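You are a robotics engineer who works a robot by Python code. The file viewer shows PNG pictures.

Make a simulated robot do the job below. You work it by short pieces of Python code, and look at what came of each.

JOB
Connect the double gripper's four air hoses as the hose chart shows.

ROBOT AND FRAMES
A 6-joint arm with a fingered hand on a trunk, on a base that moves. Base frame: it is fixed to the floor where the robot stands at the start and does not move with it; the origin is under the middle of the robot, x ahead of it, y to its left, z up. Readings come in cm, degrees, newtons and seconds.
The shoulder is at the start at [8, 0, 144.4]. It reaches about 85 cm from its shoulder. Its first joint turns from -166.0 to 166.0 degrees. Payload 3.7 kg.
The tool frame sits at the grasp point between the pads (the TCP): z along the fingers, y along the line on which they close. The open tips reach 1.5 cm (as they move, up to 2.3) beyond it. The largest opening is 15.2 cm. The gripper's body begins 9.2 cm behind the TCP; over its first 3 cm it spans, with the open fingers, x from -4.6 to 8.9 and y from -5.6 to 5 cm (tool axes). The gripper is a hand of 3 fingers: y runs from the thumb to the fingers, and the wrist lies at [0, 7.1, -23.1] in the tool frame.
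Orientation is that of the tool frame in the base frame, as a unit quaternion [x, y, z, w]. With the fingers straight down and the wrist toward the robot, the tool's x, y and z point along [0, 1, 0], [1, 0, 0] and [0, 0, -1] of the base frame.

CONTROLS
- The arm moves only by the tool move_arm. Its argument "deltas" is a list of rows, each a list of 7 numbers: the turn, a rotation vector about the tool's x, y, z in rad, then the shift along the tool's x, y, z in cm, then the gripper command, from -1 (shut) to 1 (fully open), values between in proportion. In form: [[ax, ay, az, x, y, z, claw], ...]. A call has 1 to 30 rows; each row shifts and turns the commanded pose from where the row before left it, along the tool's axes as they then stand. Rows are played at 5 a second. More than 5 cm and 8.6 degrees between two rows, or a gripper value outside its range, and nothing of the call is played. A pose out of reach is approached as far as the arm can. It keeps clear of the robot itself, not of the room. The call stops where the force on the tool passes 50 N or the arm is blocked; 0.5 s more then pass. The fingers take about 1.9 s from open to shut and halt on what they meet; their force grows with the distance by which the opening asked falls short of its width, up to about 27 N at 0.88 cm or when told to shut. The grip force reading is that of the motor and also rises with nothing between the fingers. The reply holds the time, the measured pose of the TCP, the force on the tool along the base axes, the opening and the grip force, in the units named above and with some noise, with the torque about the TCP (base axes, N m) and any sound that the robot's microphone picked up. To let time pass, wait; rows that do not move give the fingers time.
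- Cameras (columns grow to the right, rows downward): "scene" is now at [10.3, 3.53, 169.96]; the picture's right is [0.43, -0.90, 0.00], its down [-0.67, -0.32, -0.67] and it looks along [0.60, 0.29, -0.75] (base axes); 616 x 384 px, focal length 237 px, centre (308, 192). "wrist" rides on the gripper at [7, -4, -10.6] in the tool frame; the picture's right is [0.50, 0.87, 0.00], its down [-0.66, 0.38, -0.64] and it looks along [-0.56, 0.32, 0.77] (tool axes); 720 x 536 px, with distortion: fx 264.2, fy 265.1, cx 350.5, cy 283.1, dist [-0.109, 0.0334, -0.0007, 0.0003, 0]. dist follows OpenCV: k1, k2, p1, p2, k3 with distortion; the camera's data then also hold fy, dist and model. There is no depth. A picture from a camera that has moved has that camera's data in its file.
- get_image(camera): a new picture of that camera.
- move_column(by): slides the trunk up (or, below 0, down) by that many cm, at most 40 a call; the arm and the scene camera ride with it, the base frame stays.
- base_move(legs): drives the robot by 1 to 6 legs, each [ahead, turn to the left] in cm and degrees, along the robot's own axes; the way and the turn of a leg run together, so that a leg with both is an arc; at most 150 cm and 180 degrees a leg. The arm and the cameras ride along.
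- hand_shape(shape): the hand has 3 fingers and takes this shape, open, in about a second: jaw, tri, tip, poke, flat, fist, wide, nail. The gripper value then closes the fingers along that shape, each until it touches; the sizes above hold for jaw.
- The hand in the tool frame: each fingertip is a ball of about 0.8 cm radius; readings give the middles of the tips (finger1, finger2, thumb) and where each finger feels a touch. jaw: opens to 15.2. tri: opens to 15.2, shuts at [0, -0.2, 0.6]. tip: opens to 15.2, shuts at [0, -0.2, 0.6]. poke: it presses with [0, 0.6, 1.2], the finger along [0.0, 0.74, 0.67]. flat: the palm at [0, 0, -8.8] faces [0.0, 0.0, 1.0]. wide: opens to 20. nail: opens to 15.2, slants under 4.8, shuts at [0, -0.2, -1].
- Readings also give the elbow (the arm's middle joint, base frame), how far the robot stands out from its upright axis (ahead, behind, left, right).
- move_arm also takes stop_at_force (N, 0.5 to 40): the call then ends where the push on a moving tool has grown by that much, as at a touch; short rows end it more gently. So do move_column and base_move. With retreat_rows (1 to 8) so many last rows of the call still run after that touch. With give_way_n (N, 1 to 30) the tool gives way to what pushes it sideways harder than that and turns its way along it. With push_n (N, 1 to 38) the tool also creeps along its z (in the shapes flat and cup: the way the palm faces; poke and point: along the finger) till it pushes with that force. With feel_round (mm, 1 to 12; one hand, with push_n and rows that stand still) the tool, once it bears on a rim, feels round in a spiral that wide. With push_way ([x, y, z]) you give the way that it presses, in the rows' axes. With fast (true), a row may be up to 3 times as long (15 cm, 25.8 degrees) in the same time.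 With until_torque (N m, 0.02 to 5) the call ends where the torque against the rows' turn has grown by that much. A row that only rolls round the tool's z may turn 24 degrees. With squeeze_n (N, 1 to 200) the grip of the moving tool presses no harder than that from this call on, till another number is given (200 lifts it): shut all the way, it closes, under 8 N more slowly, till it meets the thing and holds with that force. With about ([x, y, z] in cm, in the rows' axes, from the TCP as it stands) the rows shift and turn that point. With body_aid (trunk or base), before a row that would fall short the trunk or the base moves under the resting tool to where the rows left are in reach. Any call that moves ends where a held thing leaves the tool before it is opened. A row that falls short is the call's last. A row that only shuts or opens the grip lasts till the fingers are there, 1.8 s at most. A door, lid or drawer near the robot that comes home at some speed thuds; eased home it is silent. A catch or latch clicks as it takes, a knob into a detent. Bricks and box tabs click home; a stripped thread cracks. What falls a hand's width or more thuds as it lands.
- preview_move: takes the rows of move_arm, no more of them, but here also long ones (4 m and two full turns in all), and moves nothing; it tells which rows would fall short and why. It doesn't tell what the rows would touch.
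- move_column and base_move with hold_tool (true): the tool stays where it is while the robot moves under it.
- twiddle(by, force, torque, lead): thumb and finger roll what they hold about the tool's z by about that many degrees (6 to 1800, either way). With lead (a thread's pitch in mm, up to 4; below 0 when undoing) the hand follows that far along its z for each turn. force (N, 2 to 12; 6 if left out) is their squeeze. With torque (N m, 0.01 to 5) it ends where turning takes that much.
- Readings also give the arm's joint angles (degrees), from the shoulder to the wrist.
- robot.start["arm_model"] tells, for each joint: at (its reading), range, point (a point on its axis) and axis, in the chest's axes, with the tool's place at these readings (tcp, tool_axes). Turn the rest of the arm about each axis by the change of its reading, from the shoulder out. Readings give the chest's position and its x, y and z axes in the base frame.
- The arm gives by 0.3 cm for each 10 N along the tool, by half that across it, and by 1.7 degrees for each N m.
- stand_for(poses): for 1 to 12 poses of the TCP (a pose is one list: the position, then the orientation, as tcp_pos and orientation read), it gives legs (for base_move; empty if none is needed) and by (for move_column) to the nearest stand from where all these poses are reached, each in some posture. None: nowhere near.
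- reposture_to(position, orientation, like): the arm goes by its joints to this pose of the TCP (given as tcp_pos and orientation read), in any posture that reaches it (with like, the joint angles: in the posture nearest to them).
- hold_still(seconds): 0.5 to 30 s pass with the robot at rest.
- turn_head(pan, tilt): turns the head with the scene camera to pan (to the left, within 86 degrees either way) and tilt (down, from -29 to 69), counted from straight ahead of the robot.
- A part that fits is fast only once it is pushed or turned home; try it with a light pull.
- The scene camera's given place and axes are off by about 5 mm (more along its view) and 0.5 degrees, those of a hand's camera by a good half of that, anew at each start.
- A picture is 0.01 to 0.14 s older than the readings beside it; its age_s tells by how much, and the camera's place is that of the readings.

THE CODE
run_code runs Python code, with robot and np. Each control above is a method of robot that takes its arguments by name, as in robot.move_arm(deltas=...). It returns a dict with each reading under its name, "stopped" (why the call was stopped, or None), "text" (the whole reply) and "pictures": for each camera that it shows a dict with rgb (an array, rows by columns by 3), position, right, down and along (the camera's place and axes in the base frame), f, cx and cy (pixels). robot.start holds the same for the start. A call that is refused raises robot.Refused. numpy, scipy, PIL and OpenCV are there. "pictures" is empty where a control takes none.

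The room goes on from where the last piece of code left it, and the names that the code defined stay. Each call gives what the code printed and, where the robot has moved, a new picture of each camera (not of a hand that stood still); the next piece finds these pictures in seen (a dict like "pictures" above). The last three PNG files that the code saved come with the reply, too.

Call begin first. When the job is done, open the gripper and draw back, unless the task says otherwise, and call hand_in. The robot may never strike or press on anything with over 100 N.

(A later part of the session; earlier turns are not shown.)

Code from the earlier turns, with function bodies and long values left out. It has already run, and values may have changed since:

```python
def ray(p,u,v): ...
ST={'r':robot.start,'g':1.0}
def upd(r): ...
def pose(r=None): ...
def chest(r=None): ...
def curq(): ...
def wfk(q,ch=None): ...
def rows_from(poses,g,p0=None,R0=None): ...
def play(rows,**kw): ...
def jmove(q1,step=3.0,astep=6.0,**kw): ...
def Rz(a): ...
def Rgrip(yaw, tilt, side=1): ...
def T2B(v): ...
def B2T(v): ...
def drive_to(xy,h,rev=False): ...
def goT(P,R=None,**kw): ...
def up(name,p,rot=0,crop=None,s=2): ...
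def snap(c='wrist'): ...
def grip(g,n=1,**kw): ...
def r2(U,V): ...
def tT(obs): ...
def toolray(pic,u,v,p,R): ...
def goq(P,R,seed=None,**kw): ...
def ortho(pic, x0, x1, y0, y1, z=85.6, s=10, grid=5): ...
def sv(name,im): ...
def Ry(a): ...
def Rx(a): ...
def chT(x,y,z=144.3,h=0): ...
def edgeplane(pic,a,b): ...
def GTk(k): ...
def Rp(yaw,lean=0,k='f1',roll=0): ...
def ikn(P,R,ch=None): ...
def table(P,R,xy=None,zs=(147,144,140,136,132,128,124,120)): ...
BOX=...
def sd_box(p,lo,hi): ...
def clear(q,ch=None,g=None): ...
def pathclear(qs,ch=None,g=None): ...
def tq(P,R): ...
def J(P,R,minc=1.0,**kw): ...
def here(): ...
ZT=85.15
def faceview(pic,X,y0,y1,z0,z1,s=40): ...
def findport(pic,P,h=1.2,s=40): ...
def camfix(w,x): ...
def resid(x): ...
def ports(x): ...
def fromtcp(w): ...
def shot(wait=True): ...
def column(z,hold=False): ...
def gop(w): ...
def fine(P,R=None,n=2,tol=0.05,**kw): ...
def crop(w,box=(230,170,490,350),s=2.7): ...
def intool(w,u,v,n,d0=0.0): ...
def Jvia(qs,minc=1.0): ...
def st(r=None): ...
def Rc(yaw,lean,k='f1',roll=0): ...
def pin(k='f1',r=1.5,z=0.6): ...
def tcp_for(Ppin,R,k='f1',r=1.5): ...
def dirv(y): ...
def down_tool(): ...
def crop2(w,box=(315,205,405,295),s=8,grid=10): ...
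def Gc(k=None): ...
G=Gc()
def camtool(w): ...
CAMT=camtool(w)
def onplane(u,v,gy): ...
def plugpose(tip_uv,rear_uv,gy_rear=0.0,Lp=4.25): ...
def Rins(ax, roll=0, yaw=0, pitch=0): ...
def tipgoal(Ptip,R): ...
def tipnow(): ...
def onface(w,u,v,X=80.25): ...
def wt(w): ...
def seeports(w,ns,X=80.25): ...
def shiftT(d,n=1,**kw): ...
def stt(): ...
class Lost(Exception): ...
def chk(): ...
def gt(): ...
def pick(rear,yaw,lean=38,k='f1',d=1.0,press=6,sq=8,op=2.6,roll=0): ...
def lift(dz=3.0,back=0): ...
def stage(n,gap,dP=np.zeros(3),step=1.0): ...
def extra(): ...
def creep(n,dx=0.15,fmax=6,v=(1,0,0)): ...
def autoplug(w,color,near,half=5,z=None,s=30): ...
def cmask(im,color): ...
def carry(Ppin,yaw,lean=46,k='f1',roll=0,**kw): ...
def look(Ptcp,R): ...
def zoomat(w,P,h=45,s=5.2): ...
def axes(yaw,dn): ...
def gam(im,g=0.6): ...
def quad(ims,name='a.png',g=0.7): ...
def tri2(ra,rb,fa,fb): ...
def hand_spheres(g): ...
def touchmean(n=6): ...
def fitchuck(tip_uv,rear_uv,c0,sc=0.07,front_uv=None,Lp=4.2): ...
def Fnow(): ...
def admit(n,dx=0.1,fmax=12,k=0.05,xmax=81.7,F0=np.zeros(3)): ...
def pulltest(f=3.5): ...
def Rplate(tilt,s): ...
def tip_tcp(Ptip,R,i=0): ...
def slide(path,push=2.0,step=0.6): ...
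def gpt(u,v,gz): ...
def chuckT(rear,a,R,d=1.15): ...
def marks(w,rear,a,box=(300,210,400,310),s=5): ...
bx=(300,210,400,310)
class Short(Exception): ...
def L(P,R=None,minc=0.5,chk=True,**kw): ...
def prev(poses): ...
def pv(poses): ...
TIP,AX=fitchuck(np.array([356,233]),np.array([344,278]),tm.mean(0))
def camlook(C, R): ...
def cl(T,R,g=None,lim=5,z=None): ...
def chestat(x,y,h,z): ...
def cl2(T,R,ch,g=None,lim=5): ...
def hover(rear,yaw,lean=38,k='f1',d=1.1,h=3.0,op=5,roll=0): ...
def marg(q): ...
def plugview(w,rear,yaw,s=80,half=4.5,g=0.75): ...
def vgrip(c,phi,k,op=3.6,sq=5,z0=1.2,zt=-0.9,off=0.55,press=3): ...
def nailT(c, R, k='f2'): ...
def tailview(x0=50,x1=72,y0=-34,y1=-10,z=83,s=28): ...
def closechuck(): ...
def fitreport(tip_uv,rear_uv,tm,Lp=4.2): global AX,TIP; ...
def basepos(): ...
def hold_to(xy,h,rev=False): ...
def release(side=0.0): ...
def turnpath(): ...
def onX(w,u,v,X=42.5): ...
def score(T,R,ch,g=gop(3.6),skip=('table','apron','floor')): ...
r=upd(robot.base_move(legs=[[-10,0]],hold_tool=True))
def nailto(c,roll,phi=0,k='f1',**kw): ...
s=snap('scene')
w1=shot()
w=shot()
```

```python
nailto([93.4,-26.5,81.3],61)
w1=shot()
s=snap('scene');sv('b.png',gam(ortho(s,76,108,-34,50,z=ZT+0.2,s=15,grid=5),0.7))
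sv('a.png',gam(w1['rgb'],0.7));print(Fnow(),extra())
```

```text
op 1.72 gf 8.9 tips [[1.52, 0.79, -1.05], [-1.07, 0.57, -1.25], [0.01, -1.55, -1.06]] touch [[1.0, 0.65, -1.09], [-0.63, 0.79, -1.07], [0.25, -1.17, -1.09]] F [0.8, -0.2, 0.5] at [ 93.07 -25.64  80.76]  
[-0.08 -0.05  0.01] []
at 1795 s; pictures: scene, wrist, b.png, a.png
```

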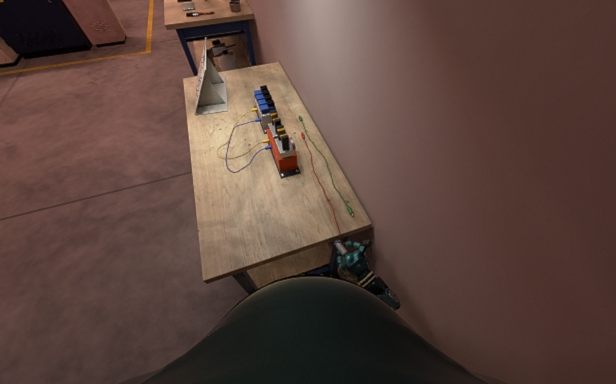

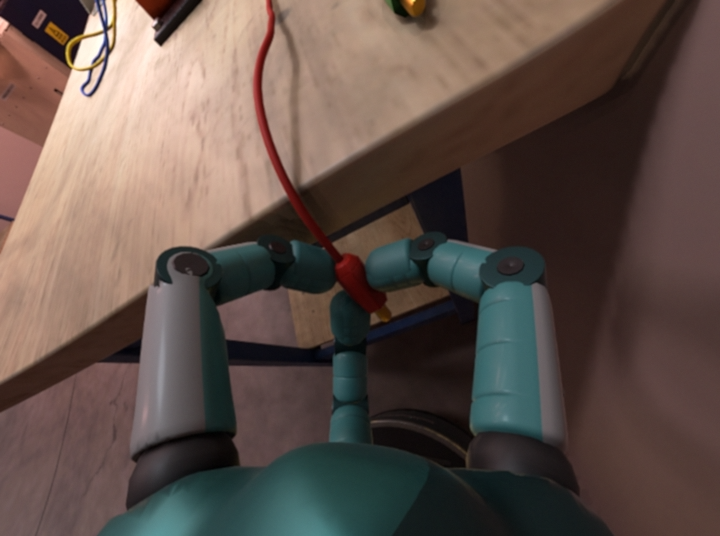

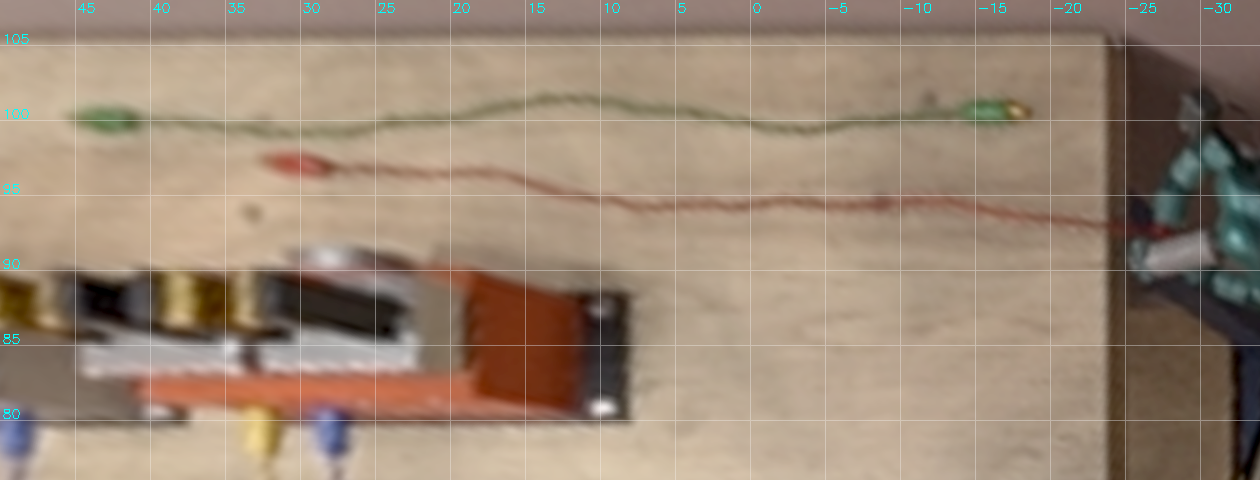

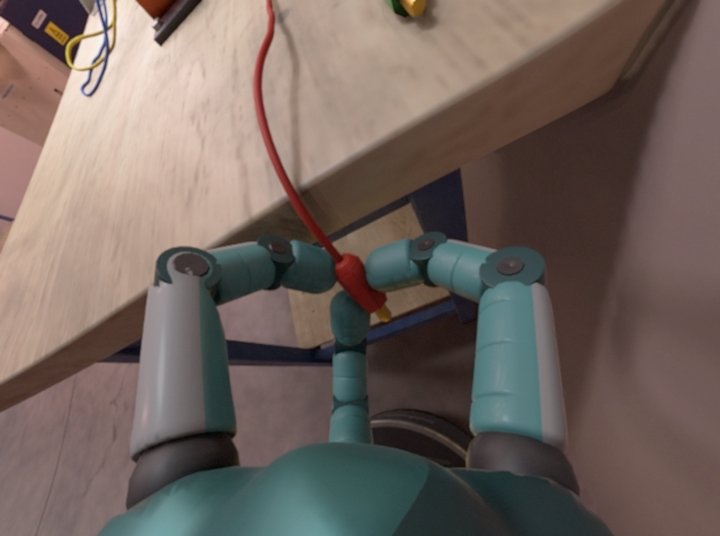

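```python
ims=[]
for o in (2.15,2.6,3.2):
    grip(gop(o),3);st();ims.append(crop(shot()));print(extra())
quad(ims,'a.png')
s=snap('scene');sv('b.png',gam(ortho(s,76,108,-34,50,z=ZT+0.2,s=15,grid=5),0.7))
```

```text
op 2.08 gf 0.1 tips [[1.66, 1.07, -0.99], [-1.29, 0.77, -1.13], [0.0, -1.84, -1.11]] touch [[1.02, 0.6, -1.13], None, None] F [0.05, -0.11, 0.17] at [ 93.05 -25.67  80.78]  
[]
op 2.62 gf 0.1 tips [[1.86, 1.14, -1.03], [-1.82, 1.04, -1.02], [0.01, -2.14, -0.99]] touch None F [0.15, 0.21, 0.06] at [ 93.05 -25.67  80.78]  
[]
op 3.01 gf 0.3 tips [[2.13, 1.25, -0.92], [-2.07, 1.15, -1.03], [0.04, -2.35, -1.02]] touch None F [0.21, 0.16, -0.28] at [ 93.05 -25.67  80.78]  
[]
at 1800 s; pictures: scene, wrist, a.png, b.png
```

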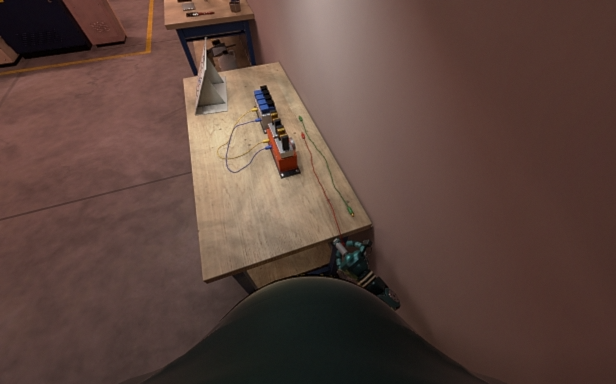

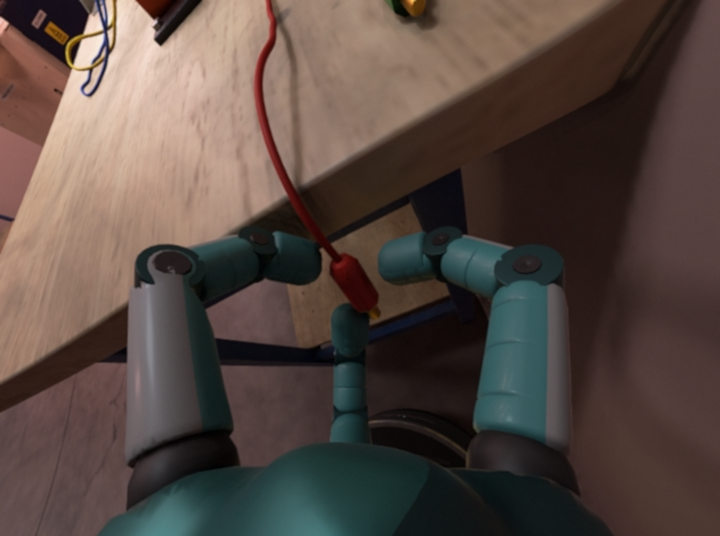

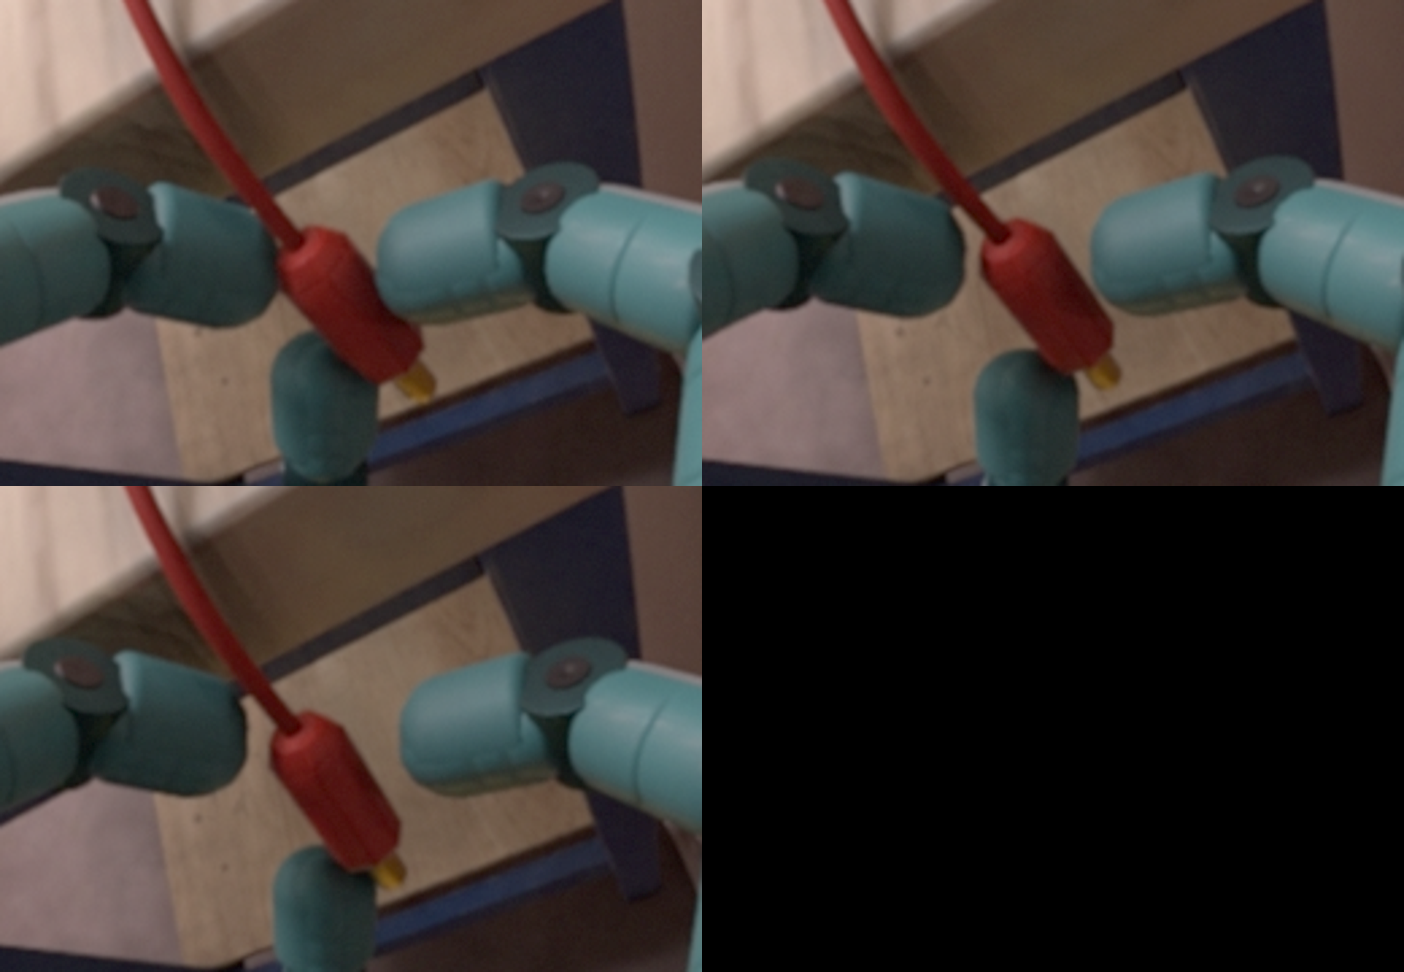

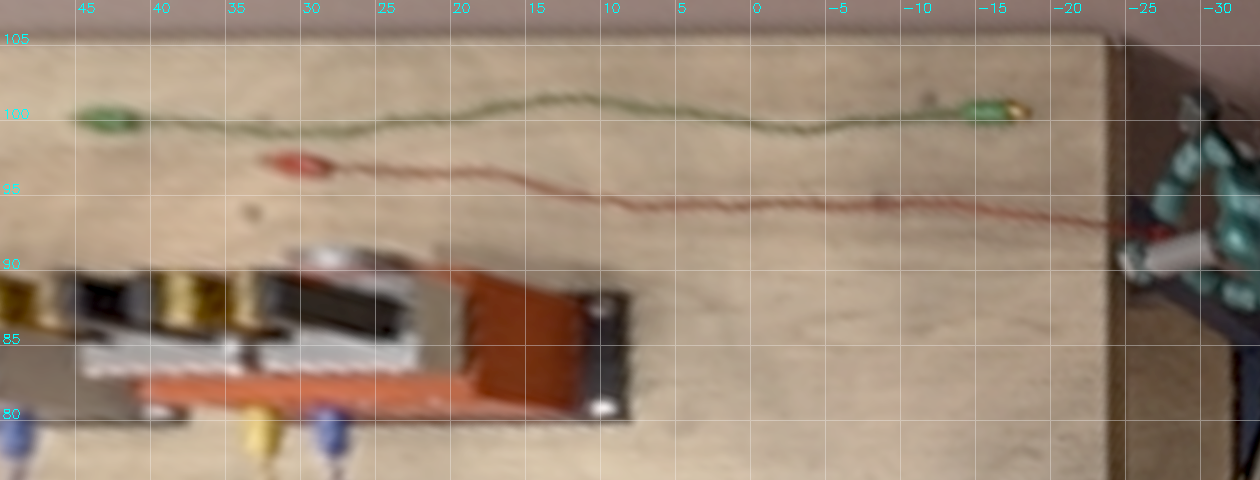

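```python
p,R=pose();z=B2T(R[:,2]);P=here()
L(P-4*z,R,chk=False,step=0.8);w=shot();sv('a.png',gam(w['rgb'],0.7))
L(P-9*z+[-1,0,1],R,chk=False,step=1.5);print(here())
est=np.array([93.2,-25.7,82.6]);n=dirv(-90)
for yaw in (-90,-100,-110):
  for lean in (-20,-28,-35):
    Rr=Rc(yaw,lean);a,_=axes(-90,70);T=chuckT(est,a,Rr,1.1)
    print(yaw,lean,T,[(z_,cl(T,Rr,gop(3),z=z_)) for z_ in (135,143)])
print(chest()[0],basepos())
```

```text
[ 92.02 -33.6   85.95]
-90 -20 [ 93.2  -26.26  82.08] [(135, "m16 [  24.   -6.  108.   -2.  -49. -156.]{'table': 0.7, 'wall': 2.8, 'apron': 4.2}"), (143, "m17 [  24.   -5.   89.   -2.  -32. -155.]{'table': 0.7, 'wall': 2.8, 'apron': 4.2}")]
-90 -28 [ 93.2  -26.33  82.05] [(135, "m10 [  28.   -9.  107.    9.  -40. -162.]{'table': 1.0, 'wall': 2.8, 'apron': 4.3}"), (143, "m3 [  28.   -7.   87.   15.  -23. -169.]{'table': 1.0, 'wall': 2.8, 'apron': 4.3}")]
-90 -35 [ 93.2  -26.39  82.02] [(135, "m-0 [  32.  -12.  105.   23.  -32. -172.]{'table': 1.2, 'wall': 2.8, 'apron': 4.4}"), (143, "m7 [ 32.  -9.  84.  44. -17. 165.]{'table': 1.2, 'wall': 2.8, 'apron': 4.4}")]
-100 -20 [ 93.17 -26.26  82.08] [(135, "m16 [  19.   -6.  108.  -17.  -52. -137.]{'table': 0.2, 'wall': 4.3, 'apron': 3.8}"), (143, "m17 [  19.   -5.   89.  -23.  -35. -129.]{'table': 0.2, 'wall': 4.3, 'apron': 3.8}")]
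-100 -28 [ 93.16 -26.33  82.05] [(135, "m11 [  22.  -11.  108.  -12.  -40. -137.]{'table': 0.5, 'wall': 4.5, 'apron': 4.0}"), (143, "m14 [  22.   -9.   89.  -20.  -23. -128.]{'table': 0.5, 'wall': 4.5, 'apron': 4.0}")]
-100 -35 [ 93.15 -26.39  82.02] [(135, "m8 [  25.  -14.  107.   -7.  -29. -139.]{'table': 0.8, 'wall': 4.7, 'apron': 4.0}"), (143, "m12 [  25.  -11.   86.  -16.  -12. -129.]{'table': 0.7, 'wall': 4.7, 'apron': 4.0}")]
-110 -20 [ 93.14 -26.25  82.08] [(135, "m16 [  14.   -6.  108.  -29.  -57. -121.]{'table': -0.3, 'apron': 3.3}"), (143, "m18 [  14.   -5.   89.  -37.  -43. -108.]{'table': -0.3, 'apron': 3.3}")]
-110 -28 [ 93.11 -26.32  82.05] [(135, "m11 [  15.  -11.  108.  -31.  -46. -115.]{'table': -0.0, 'apron': 3.7}"), (143, "m13 [ 15.  -9.  89. -44. -32. -98.]{'table': -0.0, 'apron': 3.7}")]
-110 -35 [ 93.09 -26.37  82.02] [(135, "m7 [  17.  -14.  107.  -35.  -36. -107.]{'table': 0.2, 'apron': 3.8}"), (143, "m11 [ 17. -11.  86. -57. -24. -82.]{'table': 0.2, 'apron': 3.7}")]
[ 75.84 -52.75 139.09] (array([ 66.64, -64.16]), 70.5)
at 1803 s; pictures: scene, wrist, a.png
```

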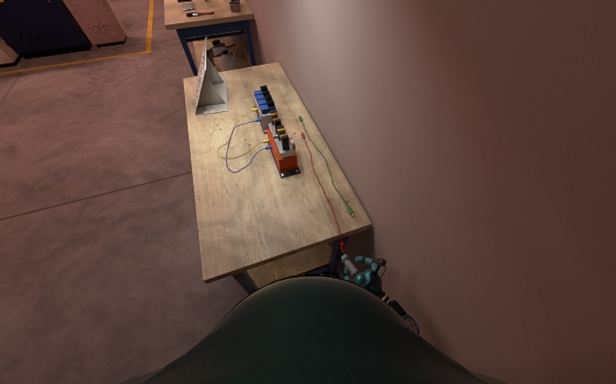

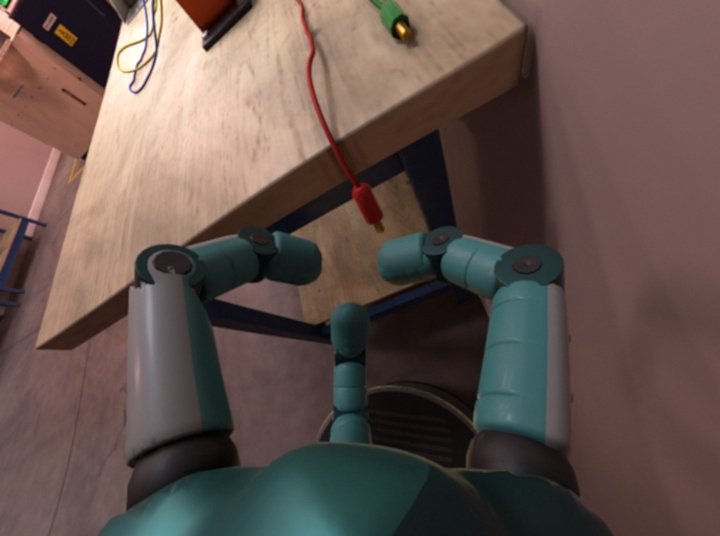

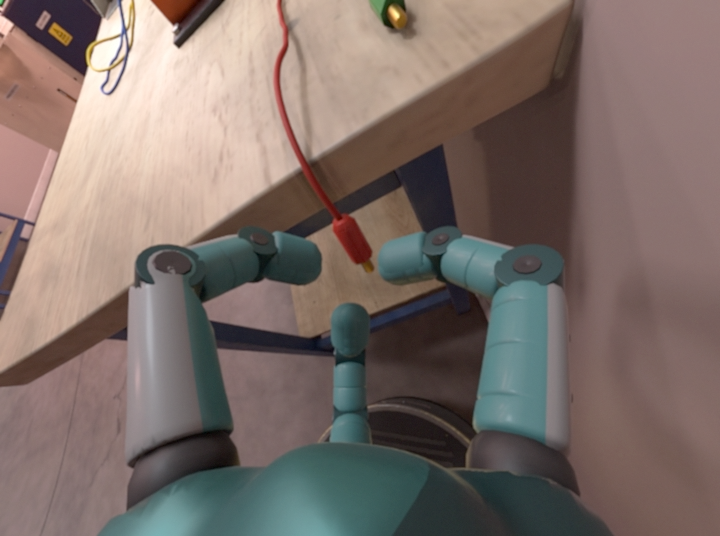

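```python
L([87,-34,97],Rc(0,0,'f1',35),step=2.5)
r=upd(robot.base_move(legs=[[-5,0]]));print(basepos(),here())
upd(robot.hand_shape(shape='jaw'));ST['g']=1;grip(gop(3.0),3,squeeze_n=7);st()
Rk=Rc(-95,-28);a,_=axes(-90,68);T=chuckT(est,a,Rk,1.1)
for P_ in (T,est+4.5*n+[0,0,4.5],est+4.5*n+[0,0,-0.5],[88,-34,95]):
    print([(z_,cl(P_,Rk,gop(3),z=z_)) for z_ in (135,139,143)])
print(curq())
for yaw,lean in [(260,-28),(240,-20),(210,-10),(180,0),(150,0),(120,10),(90,25),(70,45)]:
    print(yaw,lean,[cl(P_,Rc(yaw,lean),gop(1.3),z=146.5) for P_ in ([88,-28,100],[86,-24,110])])
```

```text
(array([ 64.48, -68.96]), 70.6) [ 85.22 -38.81  96.97]
op 2.91 gf 0.1 tips [[2.0, 1.16, 0.61], [-1.98, 1.17, 0.61], [0.01, -2.24, 0.72]] touch None F [-0.03, -0.18, -0.09] at [ 85.23 -38.84  96.98]  
[(135, "m20 [  21.   -3.  100.   -7.  -40. -143.]{'table': 0.8, 'wall': 3.7, 'apron': 4.2}"), (139, "m21 [  21.   -2.   91.   -9.  -31. -141.]{'table': 0.8, 'wall': 3.7, 'apron': 4.1}"), (143, "m23 [  21.   -0.   80.  -12.  -22. -137.]{'table': 0.8, 'wall': 3.7, 'apron': 4.1}")]
[(135, "m16 [  27.   -6.  115.    0.  -50. -152.]{'wall': 3.6}"), (139, "m15 [  27.   -7.  107.    0.  -42. -152.]{'wall': 3.6}"), (143, "m15 [  27.   -7.   98.    0.  -33. -152.]{'wall': 3.6}")]
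[(135, "m15 [  27.   -7.  105.    0.  -39. -152.]{'table': 4.6, 'wall': 3.6}"), (139, "m16 [  27.   -7.   96.    0.  -31. -152.]{'table': 4.6, 'wall': 3.6}"), (143, "m17 [  27.   -5.   85.    1.  -22. -152.]{'table': 4.6, 'wall': 3.6}")]
[(135, 'm8 [  24.  -12.  139.   -2.  -68. -149.]{}'), (139, 'm6 [  24.  -16.  132.   -2.  -58. -149.]{}'), (143, 'm4 [  24.  -17.  124.   -3.  -49. -148.]{}')]
[  59.3  -12.3  125.8   76.6 -103.8   92.8]
260 -28 ['m13 [  11.   -9.  120.  -21.  -57. -129.]{}', 'm16 [   3.    4.  131.  -24.  -81. -131.]{}']
240 -20 ['m23 [   0.   -0.  116.  -41.  -81. -110.]{}', 'm15 [  -5.   13.  123.  -44. -100. -120.]{}']
210 -10 ['m5 [  -2.   14.  102.  -49. -110.  -94.]{}', 'm-8 [  -6.   26.  106.  -57. -123. -106.]{}']
180 0 ['m-14 [   4.   24.   87.  -42. -129.  -75.]{}', 'm-27 [  -0.   35.   90.  -52. -142.  -87.]{}']
150 0 ['m-27 [   8.   29.   80.  -28. -142.  -44.]{}', 'm-40 [   3.   39.   83.  -37. -155.  -52.]{}']
120 10 ['m-31 [  17.   27.   83.    6. -146.   -5.]{}', 'm-44 [  12.   37.   88.   18. -159.   10.]{}']
90 25 ['m-18 [  25.   16.   99.   35. -133.   28.]{}', 'm-28 [  19.   25.  107.   49. -143.   51.]{}']
70 45 ['m8 [  30.   -1.  113.   42. -107.   31.]{}', 'm-3 [  22.    8.  126.   46. -118.   53.]{}']
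at 1810 s; pictures: scene, wrist
```

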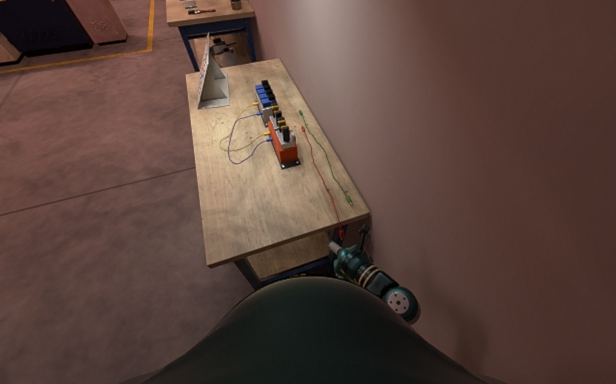

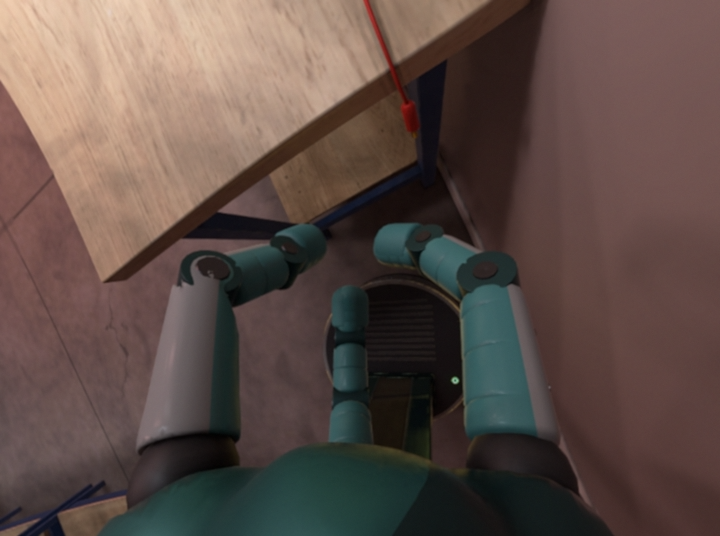

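```python
column(137)
Pm=[86,-31,97];q1=tq(Pm,Rk);q0=curq();print(q0,q1,min(marg(q0+(q1-q0)*s) for s in np.linspace(0,1,30)))
pts=np.array([B2T(wfk(q0+(q1-q0)*s)[0]) for s in np.linspace(0,1,11)]);print(pts.round(0).tolist())
J(Pm,Rk,minc=2)
VA=look(est+4.5*n+[0,0,4.5],Rk);VB=look(est+4.5*n+[0,0,-0.5],Rk)
sv('a.png',np.hstack([zoomat(VA,est+1.5*a),zoomat(VB,est+1.5*a)]))
```

```text
[  59.3  -12.4  125.5   76.5 -103.7   92.4] [  14.18  -10.55  136.72  -11.15  -68.8  -140.89] 10.280646421529468
[[85.0, -39.0, 95.0], [89.0, -37.0, 95.0], [92.0, -35.0, 97.0], [94.0, -33.0, 100.0], [93.0, -30.0, 102.0], [90.0, -28.0, 104.0], [87.0, -26.0, 104.0], [85.0, -26.0, 103.0], [83.0, -27.0, 100.0], [84.0, -29.0, 98.0], [86.0, -31.0, 97.0]]
J clear {}
jmove err [0.07 0.   0.1 ] [-0.08  0.15  0.18 -0.25 -0.5   0.29]
at 1826 s; pictures: scene, wrist, a.png
```

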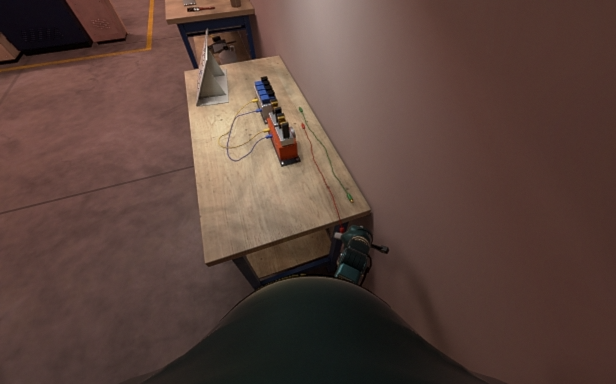

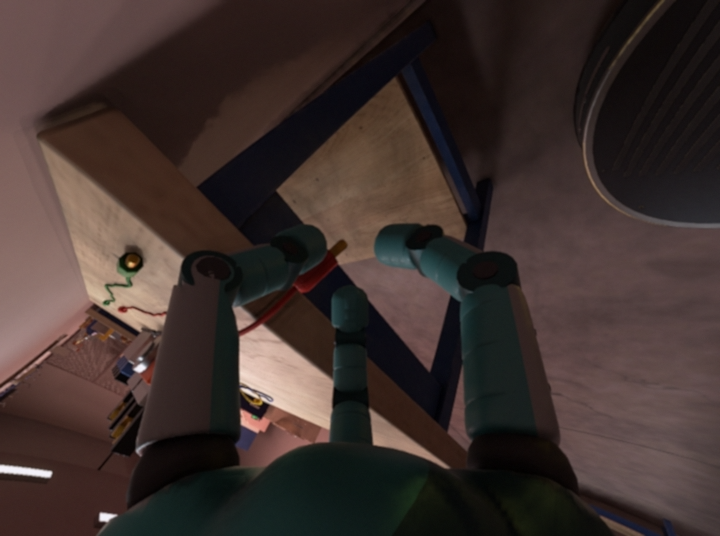

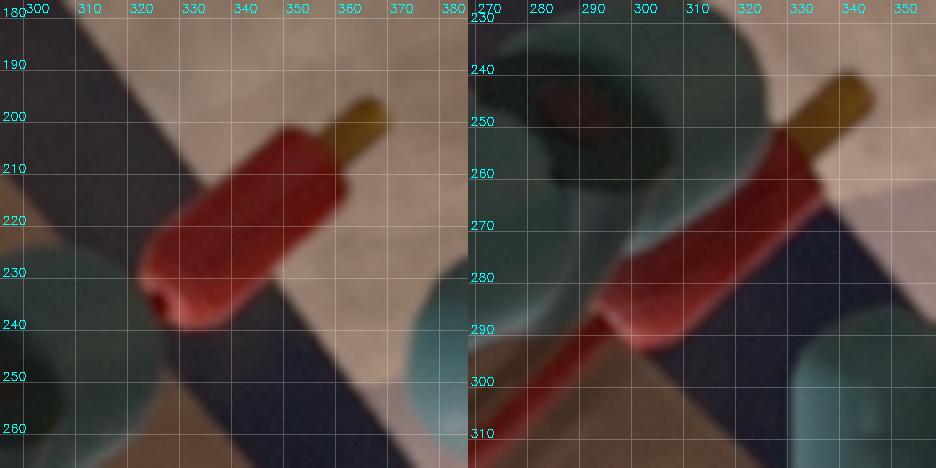

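```python
rear,yw,dn=tri2((327,234),(295.5,286),(368,198),(344,242))
a,_=axes(yw,dn)
for yaw,lean in [(-90,-28),(-95,-28),(-90,-20),(-90,-12),(-85,-20)]:
    Rr=Rc(yaw,lean);T=chuckT(rear,a,Rr,1.1);print(yaw,lean,T,cl(T,Rr,gop(3)),np.degrees(np.arccos(B2T(Rr[:,2])@a)).round(0))
sv('a.png',gam(ortho(wt(VA),84,106,-30,-10,z=ZT,s=35,grid=1),0.7))
```

```text
[ 93.41 -25.76  82.59] [[-0.4, -0.3], [0.5, 0.3]] [ 93.31 -27.77  79.09] [[-0.4, -0.2], [0.5, 0.3]] len 4.04 yaw -92.9 down 60.1
-90 -28 [ 93.38 -26.57  82.12] m16 [  24.   -2.   94.    4.  -35. -156.]{'table': 1.3, 'wall': 2.6, 'apron': 4.5} 58.0
-95 -28 [ 93.36 -26.57  82.12] m20 [  22.   -2.   95.   -7.  -35. -143.]{'table': 1.0, 'wall': 3.5, 'apron': 4.4} 58.0
-90 -20 [ 93.38 -26.5   82.15] m20 [  21.    2.   95.   -5.  -44. -152.]{'table': 1.0, 'wall': 2.6, 'apron': 4.4} 50.0
-90 -12 [ 93.38 -26.43  82.17] m22 [  17.    6.   93.  -12.  -53. -150.]{'table': 0.7, 'wall': 2.6, 'apron': 4.2} 42.0
-85 -20 [ 93.4  -26.5   82.15] m10 [  23.    2.   94.    3.  -44. -162.]{'table': 0.7, 'wall': 2.0, 'apron': 4.3} 50.0
at 1826 s; pictures: a.png
```

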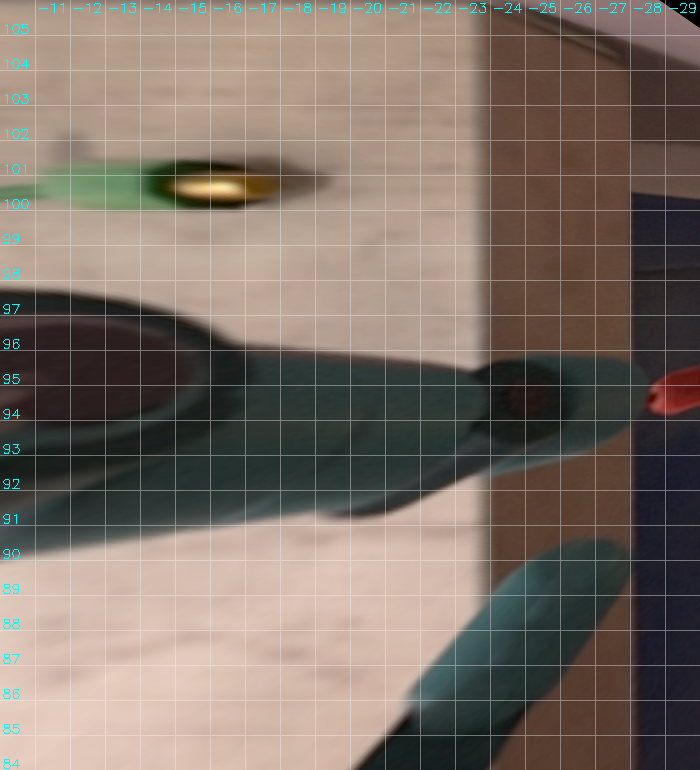

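```python
Rk=Rc(-92,-17);T=chuckT(rear,a,Rk,1.05)+0.3*n
print(T,cl(T,Rk,gop(3)))
L(T+3.5*n+[0,0,1.8],Rk,chk=False,step=1.0,astep=3);fine(T+3.5*n+[0,0,1.8],Rk,n=1)
w0=shot()
L(T,Rk,chk=False,step=0.4,stop_at_force=2.5);print(here()-T);gt()
w=shot();sv('a.png',np.hstack([marks(w0,rear,a),marks(w,rear,a)]))
```

```text
[ 93.38 -26.75  82.2 ] m25 [  19.    3.   95.  -10.  -48. -147.]{'table': 1.0, 'wall': 2.9, 'apron': 4.6}
off by [ 0.14  0.17 -0.26] 0.3
[ 0.16  0.15 -0.26]
  G tips [[2.34, -0.01, -0.57], [-1.13, -2.0, -0.61], [-1.11, 1.94, -0.72]] touch [] op 2.9 gf 0.1 F [-0.48  0.18  0.1 ] z 81.94
at 1831 s; pictures: scene, wrist, a.png
```

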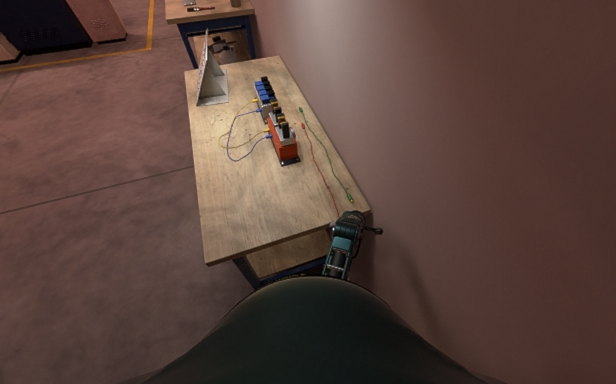

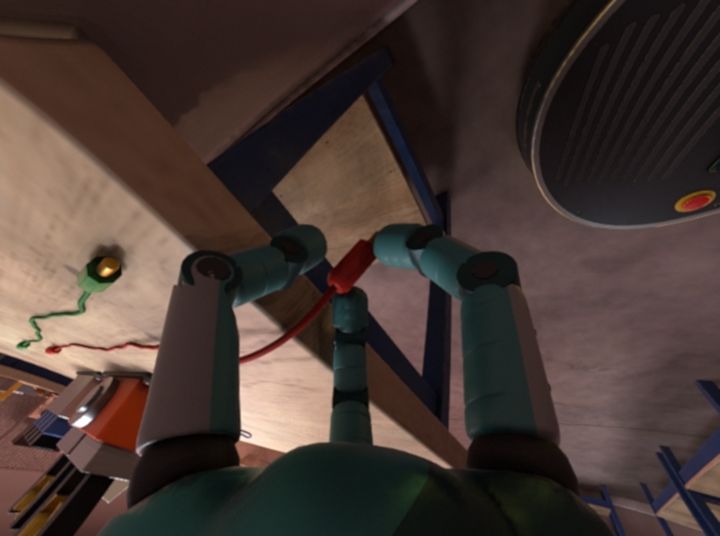

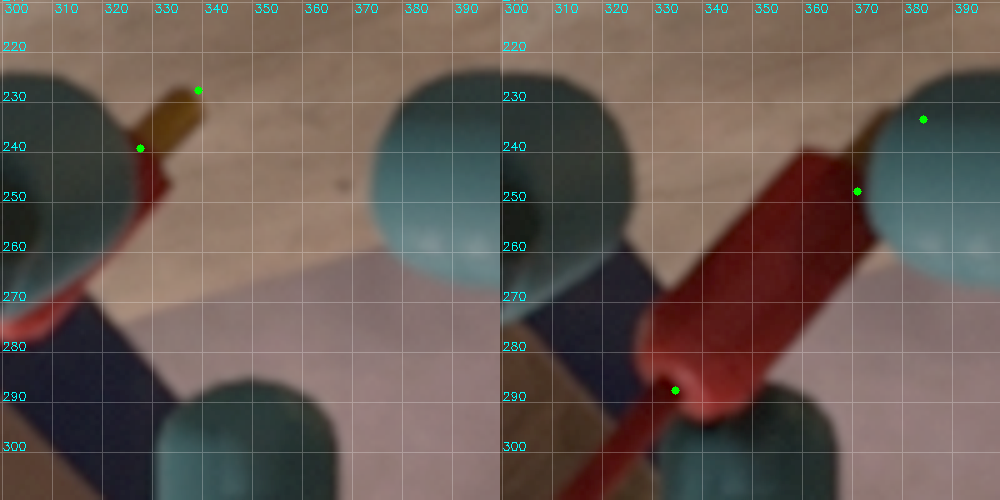

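```python
shiftT((T-here())*np.array([1,1,0.8]));upd(robot.hold_still(seconds=0.5));print(here()-T)
ims=closechuck()
grip(-1,4,squeeze_n=14);gt();ims.append(crop2(shot(),bx,5))
sv('a.png',np.hstack(ims));print(touchmean(3))
```

```text
[-0.05 -0.1   0.05]
  G tips [[1.16, -0.06, -0.29], [-0.61, -1.3, -0.4], [-0.84, 1.37, -0.52]] touch [None, [-0.82, -0.7, -0.37], [-0.77, 0.71, -0.42]] op 1.97 gf 3.5 F [-0.13 -0.14  0.14] z 82.26
  G tips [[0.79, -0.06, -0.28], [-0.7, -1.28, -0.49], [-0.81, 1.39, -0.56]] touch [[0.63, 0.33, -1.23], [-0.69, -0.61, -0.56], [-0.7, 0.69, -0.45]] op 1.82 gf 7.2 F [0.13 0.12 0.1 ] z 82.26
  G tips [[0.67, 0.11, -0.23], [-0.73, -1.2, -0.55], [-0.82, 1.34, -0.43]] touch [[0.24, -0.06, -0.79], [-0.7, -0.63, -0.5], [-0.76, 0.72, -0.51]] op 1.71 gf 10.1 F [0.06 0.3  0.1 ] z 82.26
[[ 0.25  0.01 -0.75]
 [-0.69 -0.62 -0.51]
 [-0.72  0.71 -0.48]]
at 1839 s; pictures: scene, wrist, a.png
```

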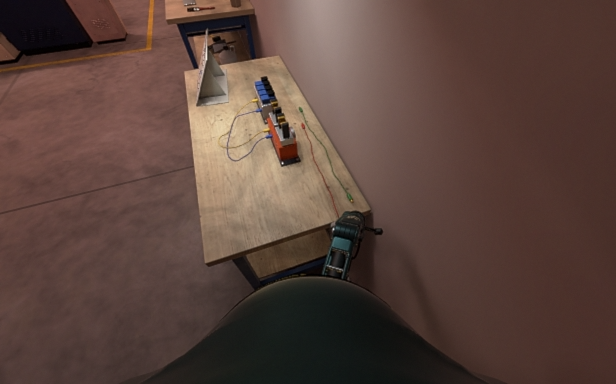

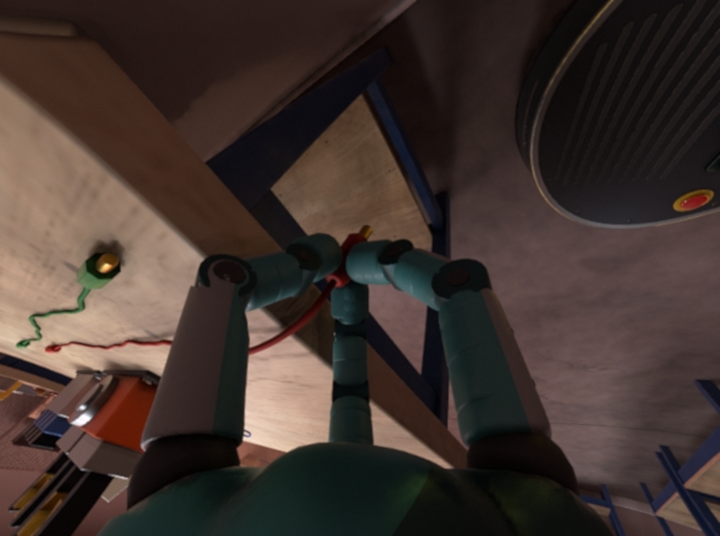

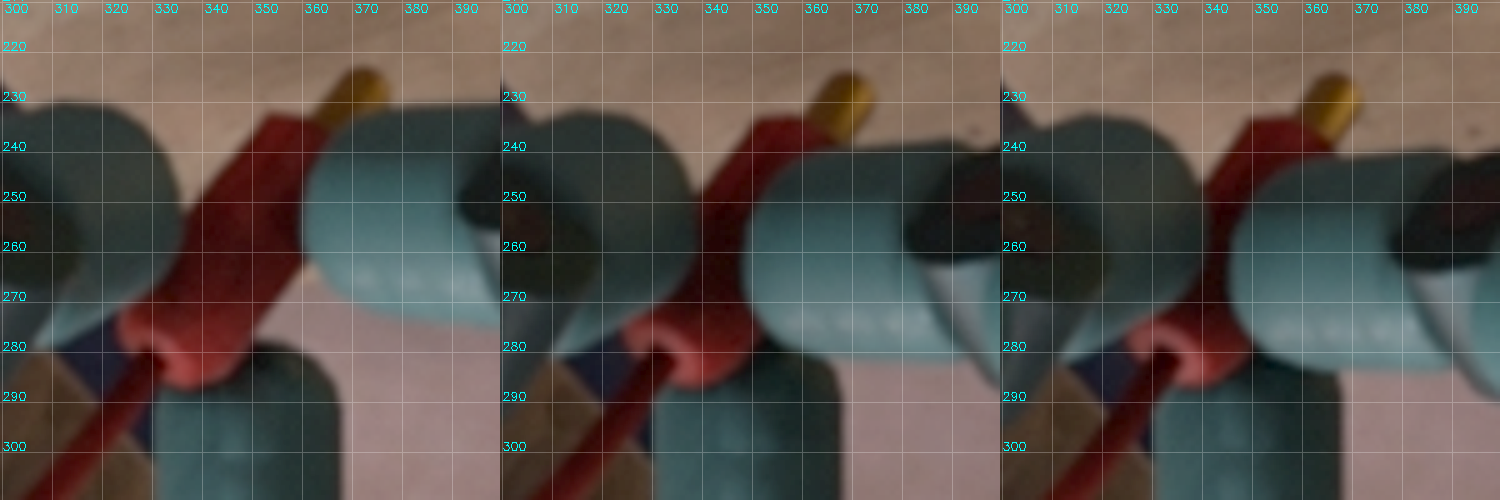

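```python
tm=touchmean(2);w=shot();sv('a.png',crop2(w,bx,6))
fitreport((368,227),(333,281),tm,4.25)
REAR=TIP-4.25*AX
p,R=pose();print('rear',B2T(p+R@REAR),'axis',B2T(R@AX))
BOX['table']=([44.8,-23.55,81.5],[105.5,105,85.15])
for lean in (-17,-24,-30,-36):
    for rr in ([93.4,-26.2,80.5],[93.4,-26.3,79.5],[93.4,-26.3,78]):
        Rr=Rc(-92,lean);T=np.array(rr)-B2T(Rr@REAR);print(lean,rr,cl(T,Rr,gop(2.9),z=133))
```

```text
tip [ 1.32  0.12 -3.46] rear [-0.89  0.11  0.17] theta 58.6 yaw 0.1 res [ 0.09  0.06  0.29  0.18 -0.5   0.81] sd [0.06 0.04 0.02 0.02 0.07]
finger front beyond sleeve front: [-1.02 -1.5  -1.52]
rear [ 93.46 -26.04  82.68] axis [-0.   -0.25 -0.97]
-17 [93.4, -26.2, 80.5] m23 [  19.    2.  100.  -10.  -53. -149.]{'table': 0.9, 'wall': 3.0, 'apron': 4.4}
-17 [93.4, -26.3, 79.5] m24 [  19.    2.   98.  -10.  -50. -148.]{'table': 1.1, 'wall': 3.0, 'apron': 4.5}
-17 [93.4, -26.3, 78] m24 [  19.    2.   95.  -10.  -47. -148.]{'table': 1.1, 'wall': 3.0, 'apron': 4.5}
-24 [93.4, -26.2, 80.5] m22 [  22.   -1.  100.   -4.  -44. -150.]{'table': 1.0, 'wall': 3.1, 'apron': 4.5}
-24 [93.4, -26.3, 79.5] m22 [  22.   -1.   98.   -4.  -42. -150.]{'table': 1.3, 'wall': 3.1, 'apron': 4.6}
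-24 [93.4, -26.3, 78] m22 [  22.   -1.   95.   -4.  -39. -150.]{'table': 1.6, 'wall': 3.1, 'apron': 4.6}
-30 [93.4, -26.2, 80.5] m19 [  24.   -3.  100.    2.  -36. -153.]{'table': 1.1, 'wall': 3.1, 'apron': 4.7}
-30 [93.4, -26.3, 79.5] m19 [  24.   -4.   98.    3.  -34. -153.]{'table': 1.4, 'wall': 3.1, 'apron': 4.8}
-30 [93.4, -26.3, 78] m18 [  24.   -3.   94.    3.  -31. -154.]{'table': 1.9, 'wall': 3.1, 'apron': 4.8}
-36 [93.4, -26.2, 80.5] m13 [  27.   -5.   98.   12.  -29. -159.]{'table': 1.2, 'wall': 3.1, 'apron': 4.7}
-36 [93.4, -26.3, 79.5] m12 [  27.   -5.   96.   13.  -27. -160.]{'table': 1.5, 'wall': 3.1, 'apron': 4.8}
-36 [93.4, -26.3, 78] m10 [  27.   -5.   92.   15.  -23. -162.]{'table': 2.2, 'wall': 3.1, 'apron': 4.8}
at 1841 s; pictures: scene, wrist, a.png
```

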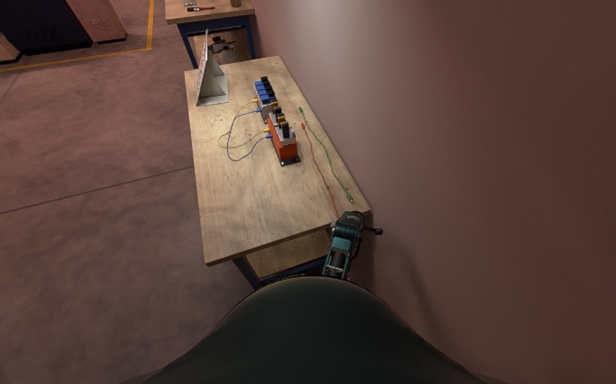

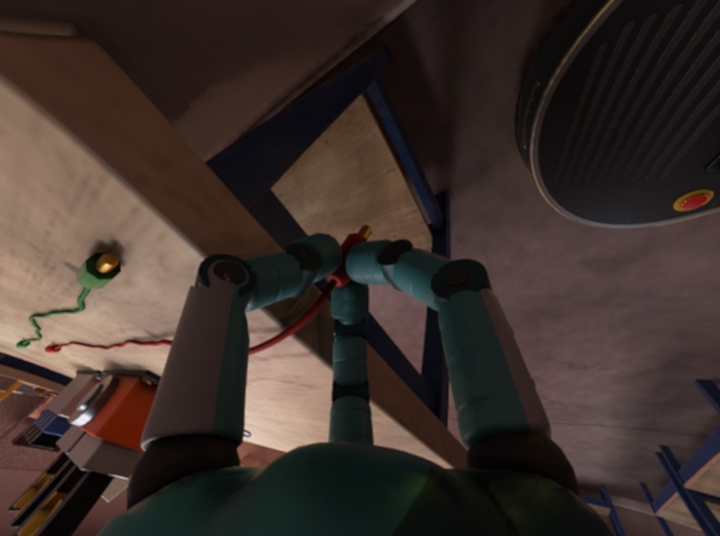

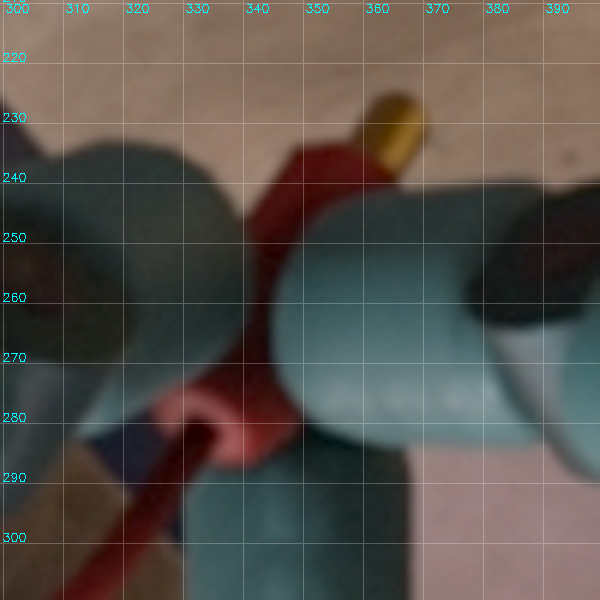

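```python
Rk=Rc(-92,-20);T=np.array([93.4,-26.1,79.3])-B2T(Rk@REAR)
L(T,Rk,chk=False,step=0.35,stop_at_force=3);chk();gt();print(here()-T)
ims=[crop2(shot(),bx,5)]
grip(gop(2.3),3);gt();ims.append(crop2(shot(),bx,5))
grip(gop(2.9),3);gt();w=shot();ims.append(crop2(w,bx,5))
sv('a.png',np.hstack(ims))
```

```text
G tips [[0.7, 0.08, -0.24], [-0.73, -1.2, -0.55], [-0.67, 1.23, -0.48]] touch [[0.22, 0.04, -0.63], [-0.64, -0.54, -0.54], [-0.75, 0.63, -0.56]] op 1.64 gf 14.6 F [ 0.23 -0.44 -0.8 ] z 78.70
[ 0.03 -0.05 -0.13]
  G tips [[0.88, -0.05, -0.19], [-0.85, -1.49, -0.46], [-0.79, 1.52, -0.55]] touch [] op 2.28 gf 0.0 F [ 0.03 -0.4  -0.09] z 78.71
  G tips [[2.18, 0.04, -0.59], [-1.18, -1.96, -0.69], [-1.18, 2.04, -0.58]] touch [] op 2.94 gf 0.0 F [-0.01 -0.14  0.18] z 78.72
at 1848 s; pictures: scene, wrist, a.png
```

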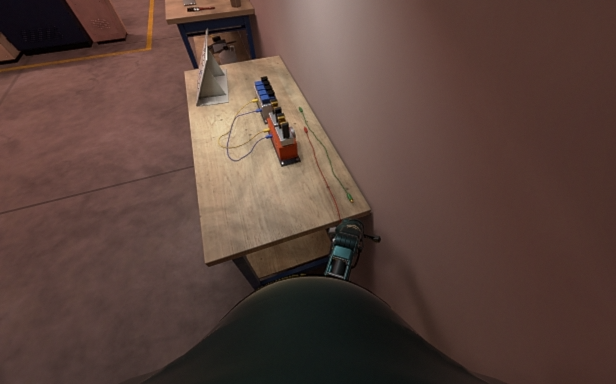

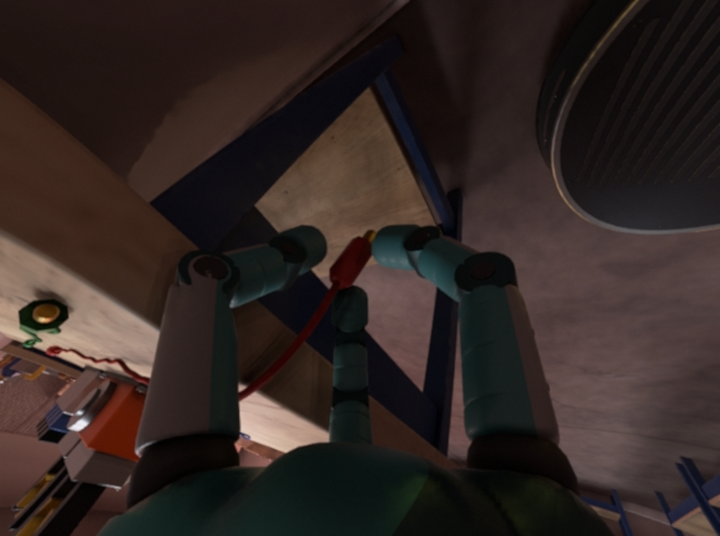

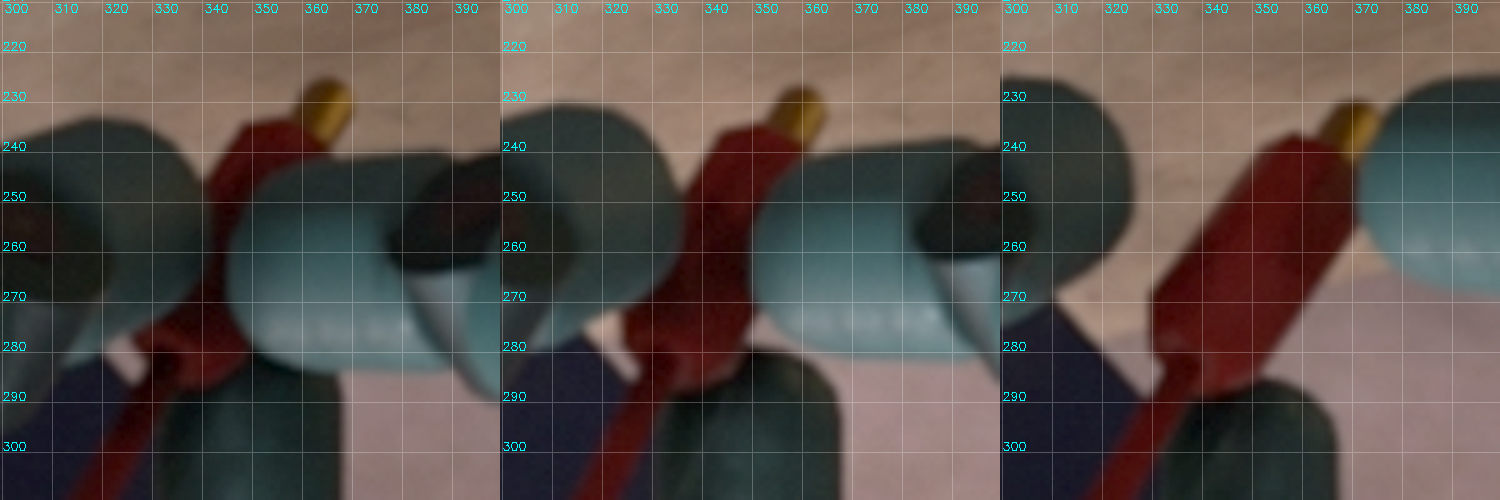

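```python
def onG(u,v,y=0.05):
    o,d=ray(CAMT,u,v);o=G@o;d=G@d;return o+d*(y-o[1])/d[1]
for y in (-0.1,0.05,0.2):
    A_,B_=onG(338,283,y),onG(373,232,y);print(y,A_,B_,np.linalg.norm(A_-B_),np.degrees(np.arctan2(A_[2]-B_[2],B_[0]-A_[0])))
```

```text
-0.1 [-0.73 -0.1   0.2 ] [ 1.51 -0.1  -3.04] 3.932906405437859 55.3363758444851
0.05 [-0.63  0.05  0.41] [ 1.56  0.05 -2.75] 3.8497326575499278 55.336375844485104
0.2 [-0.53  0.2   0.63] [ 1.61  0.2  -2.47] 3.766558909661998 55.33637584448509
at 1848 s; pictures: none, as the robot has not moved
```

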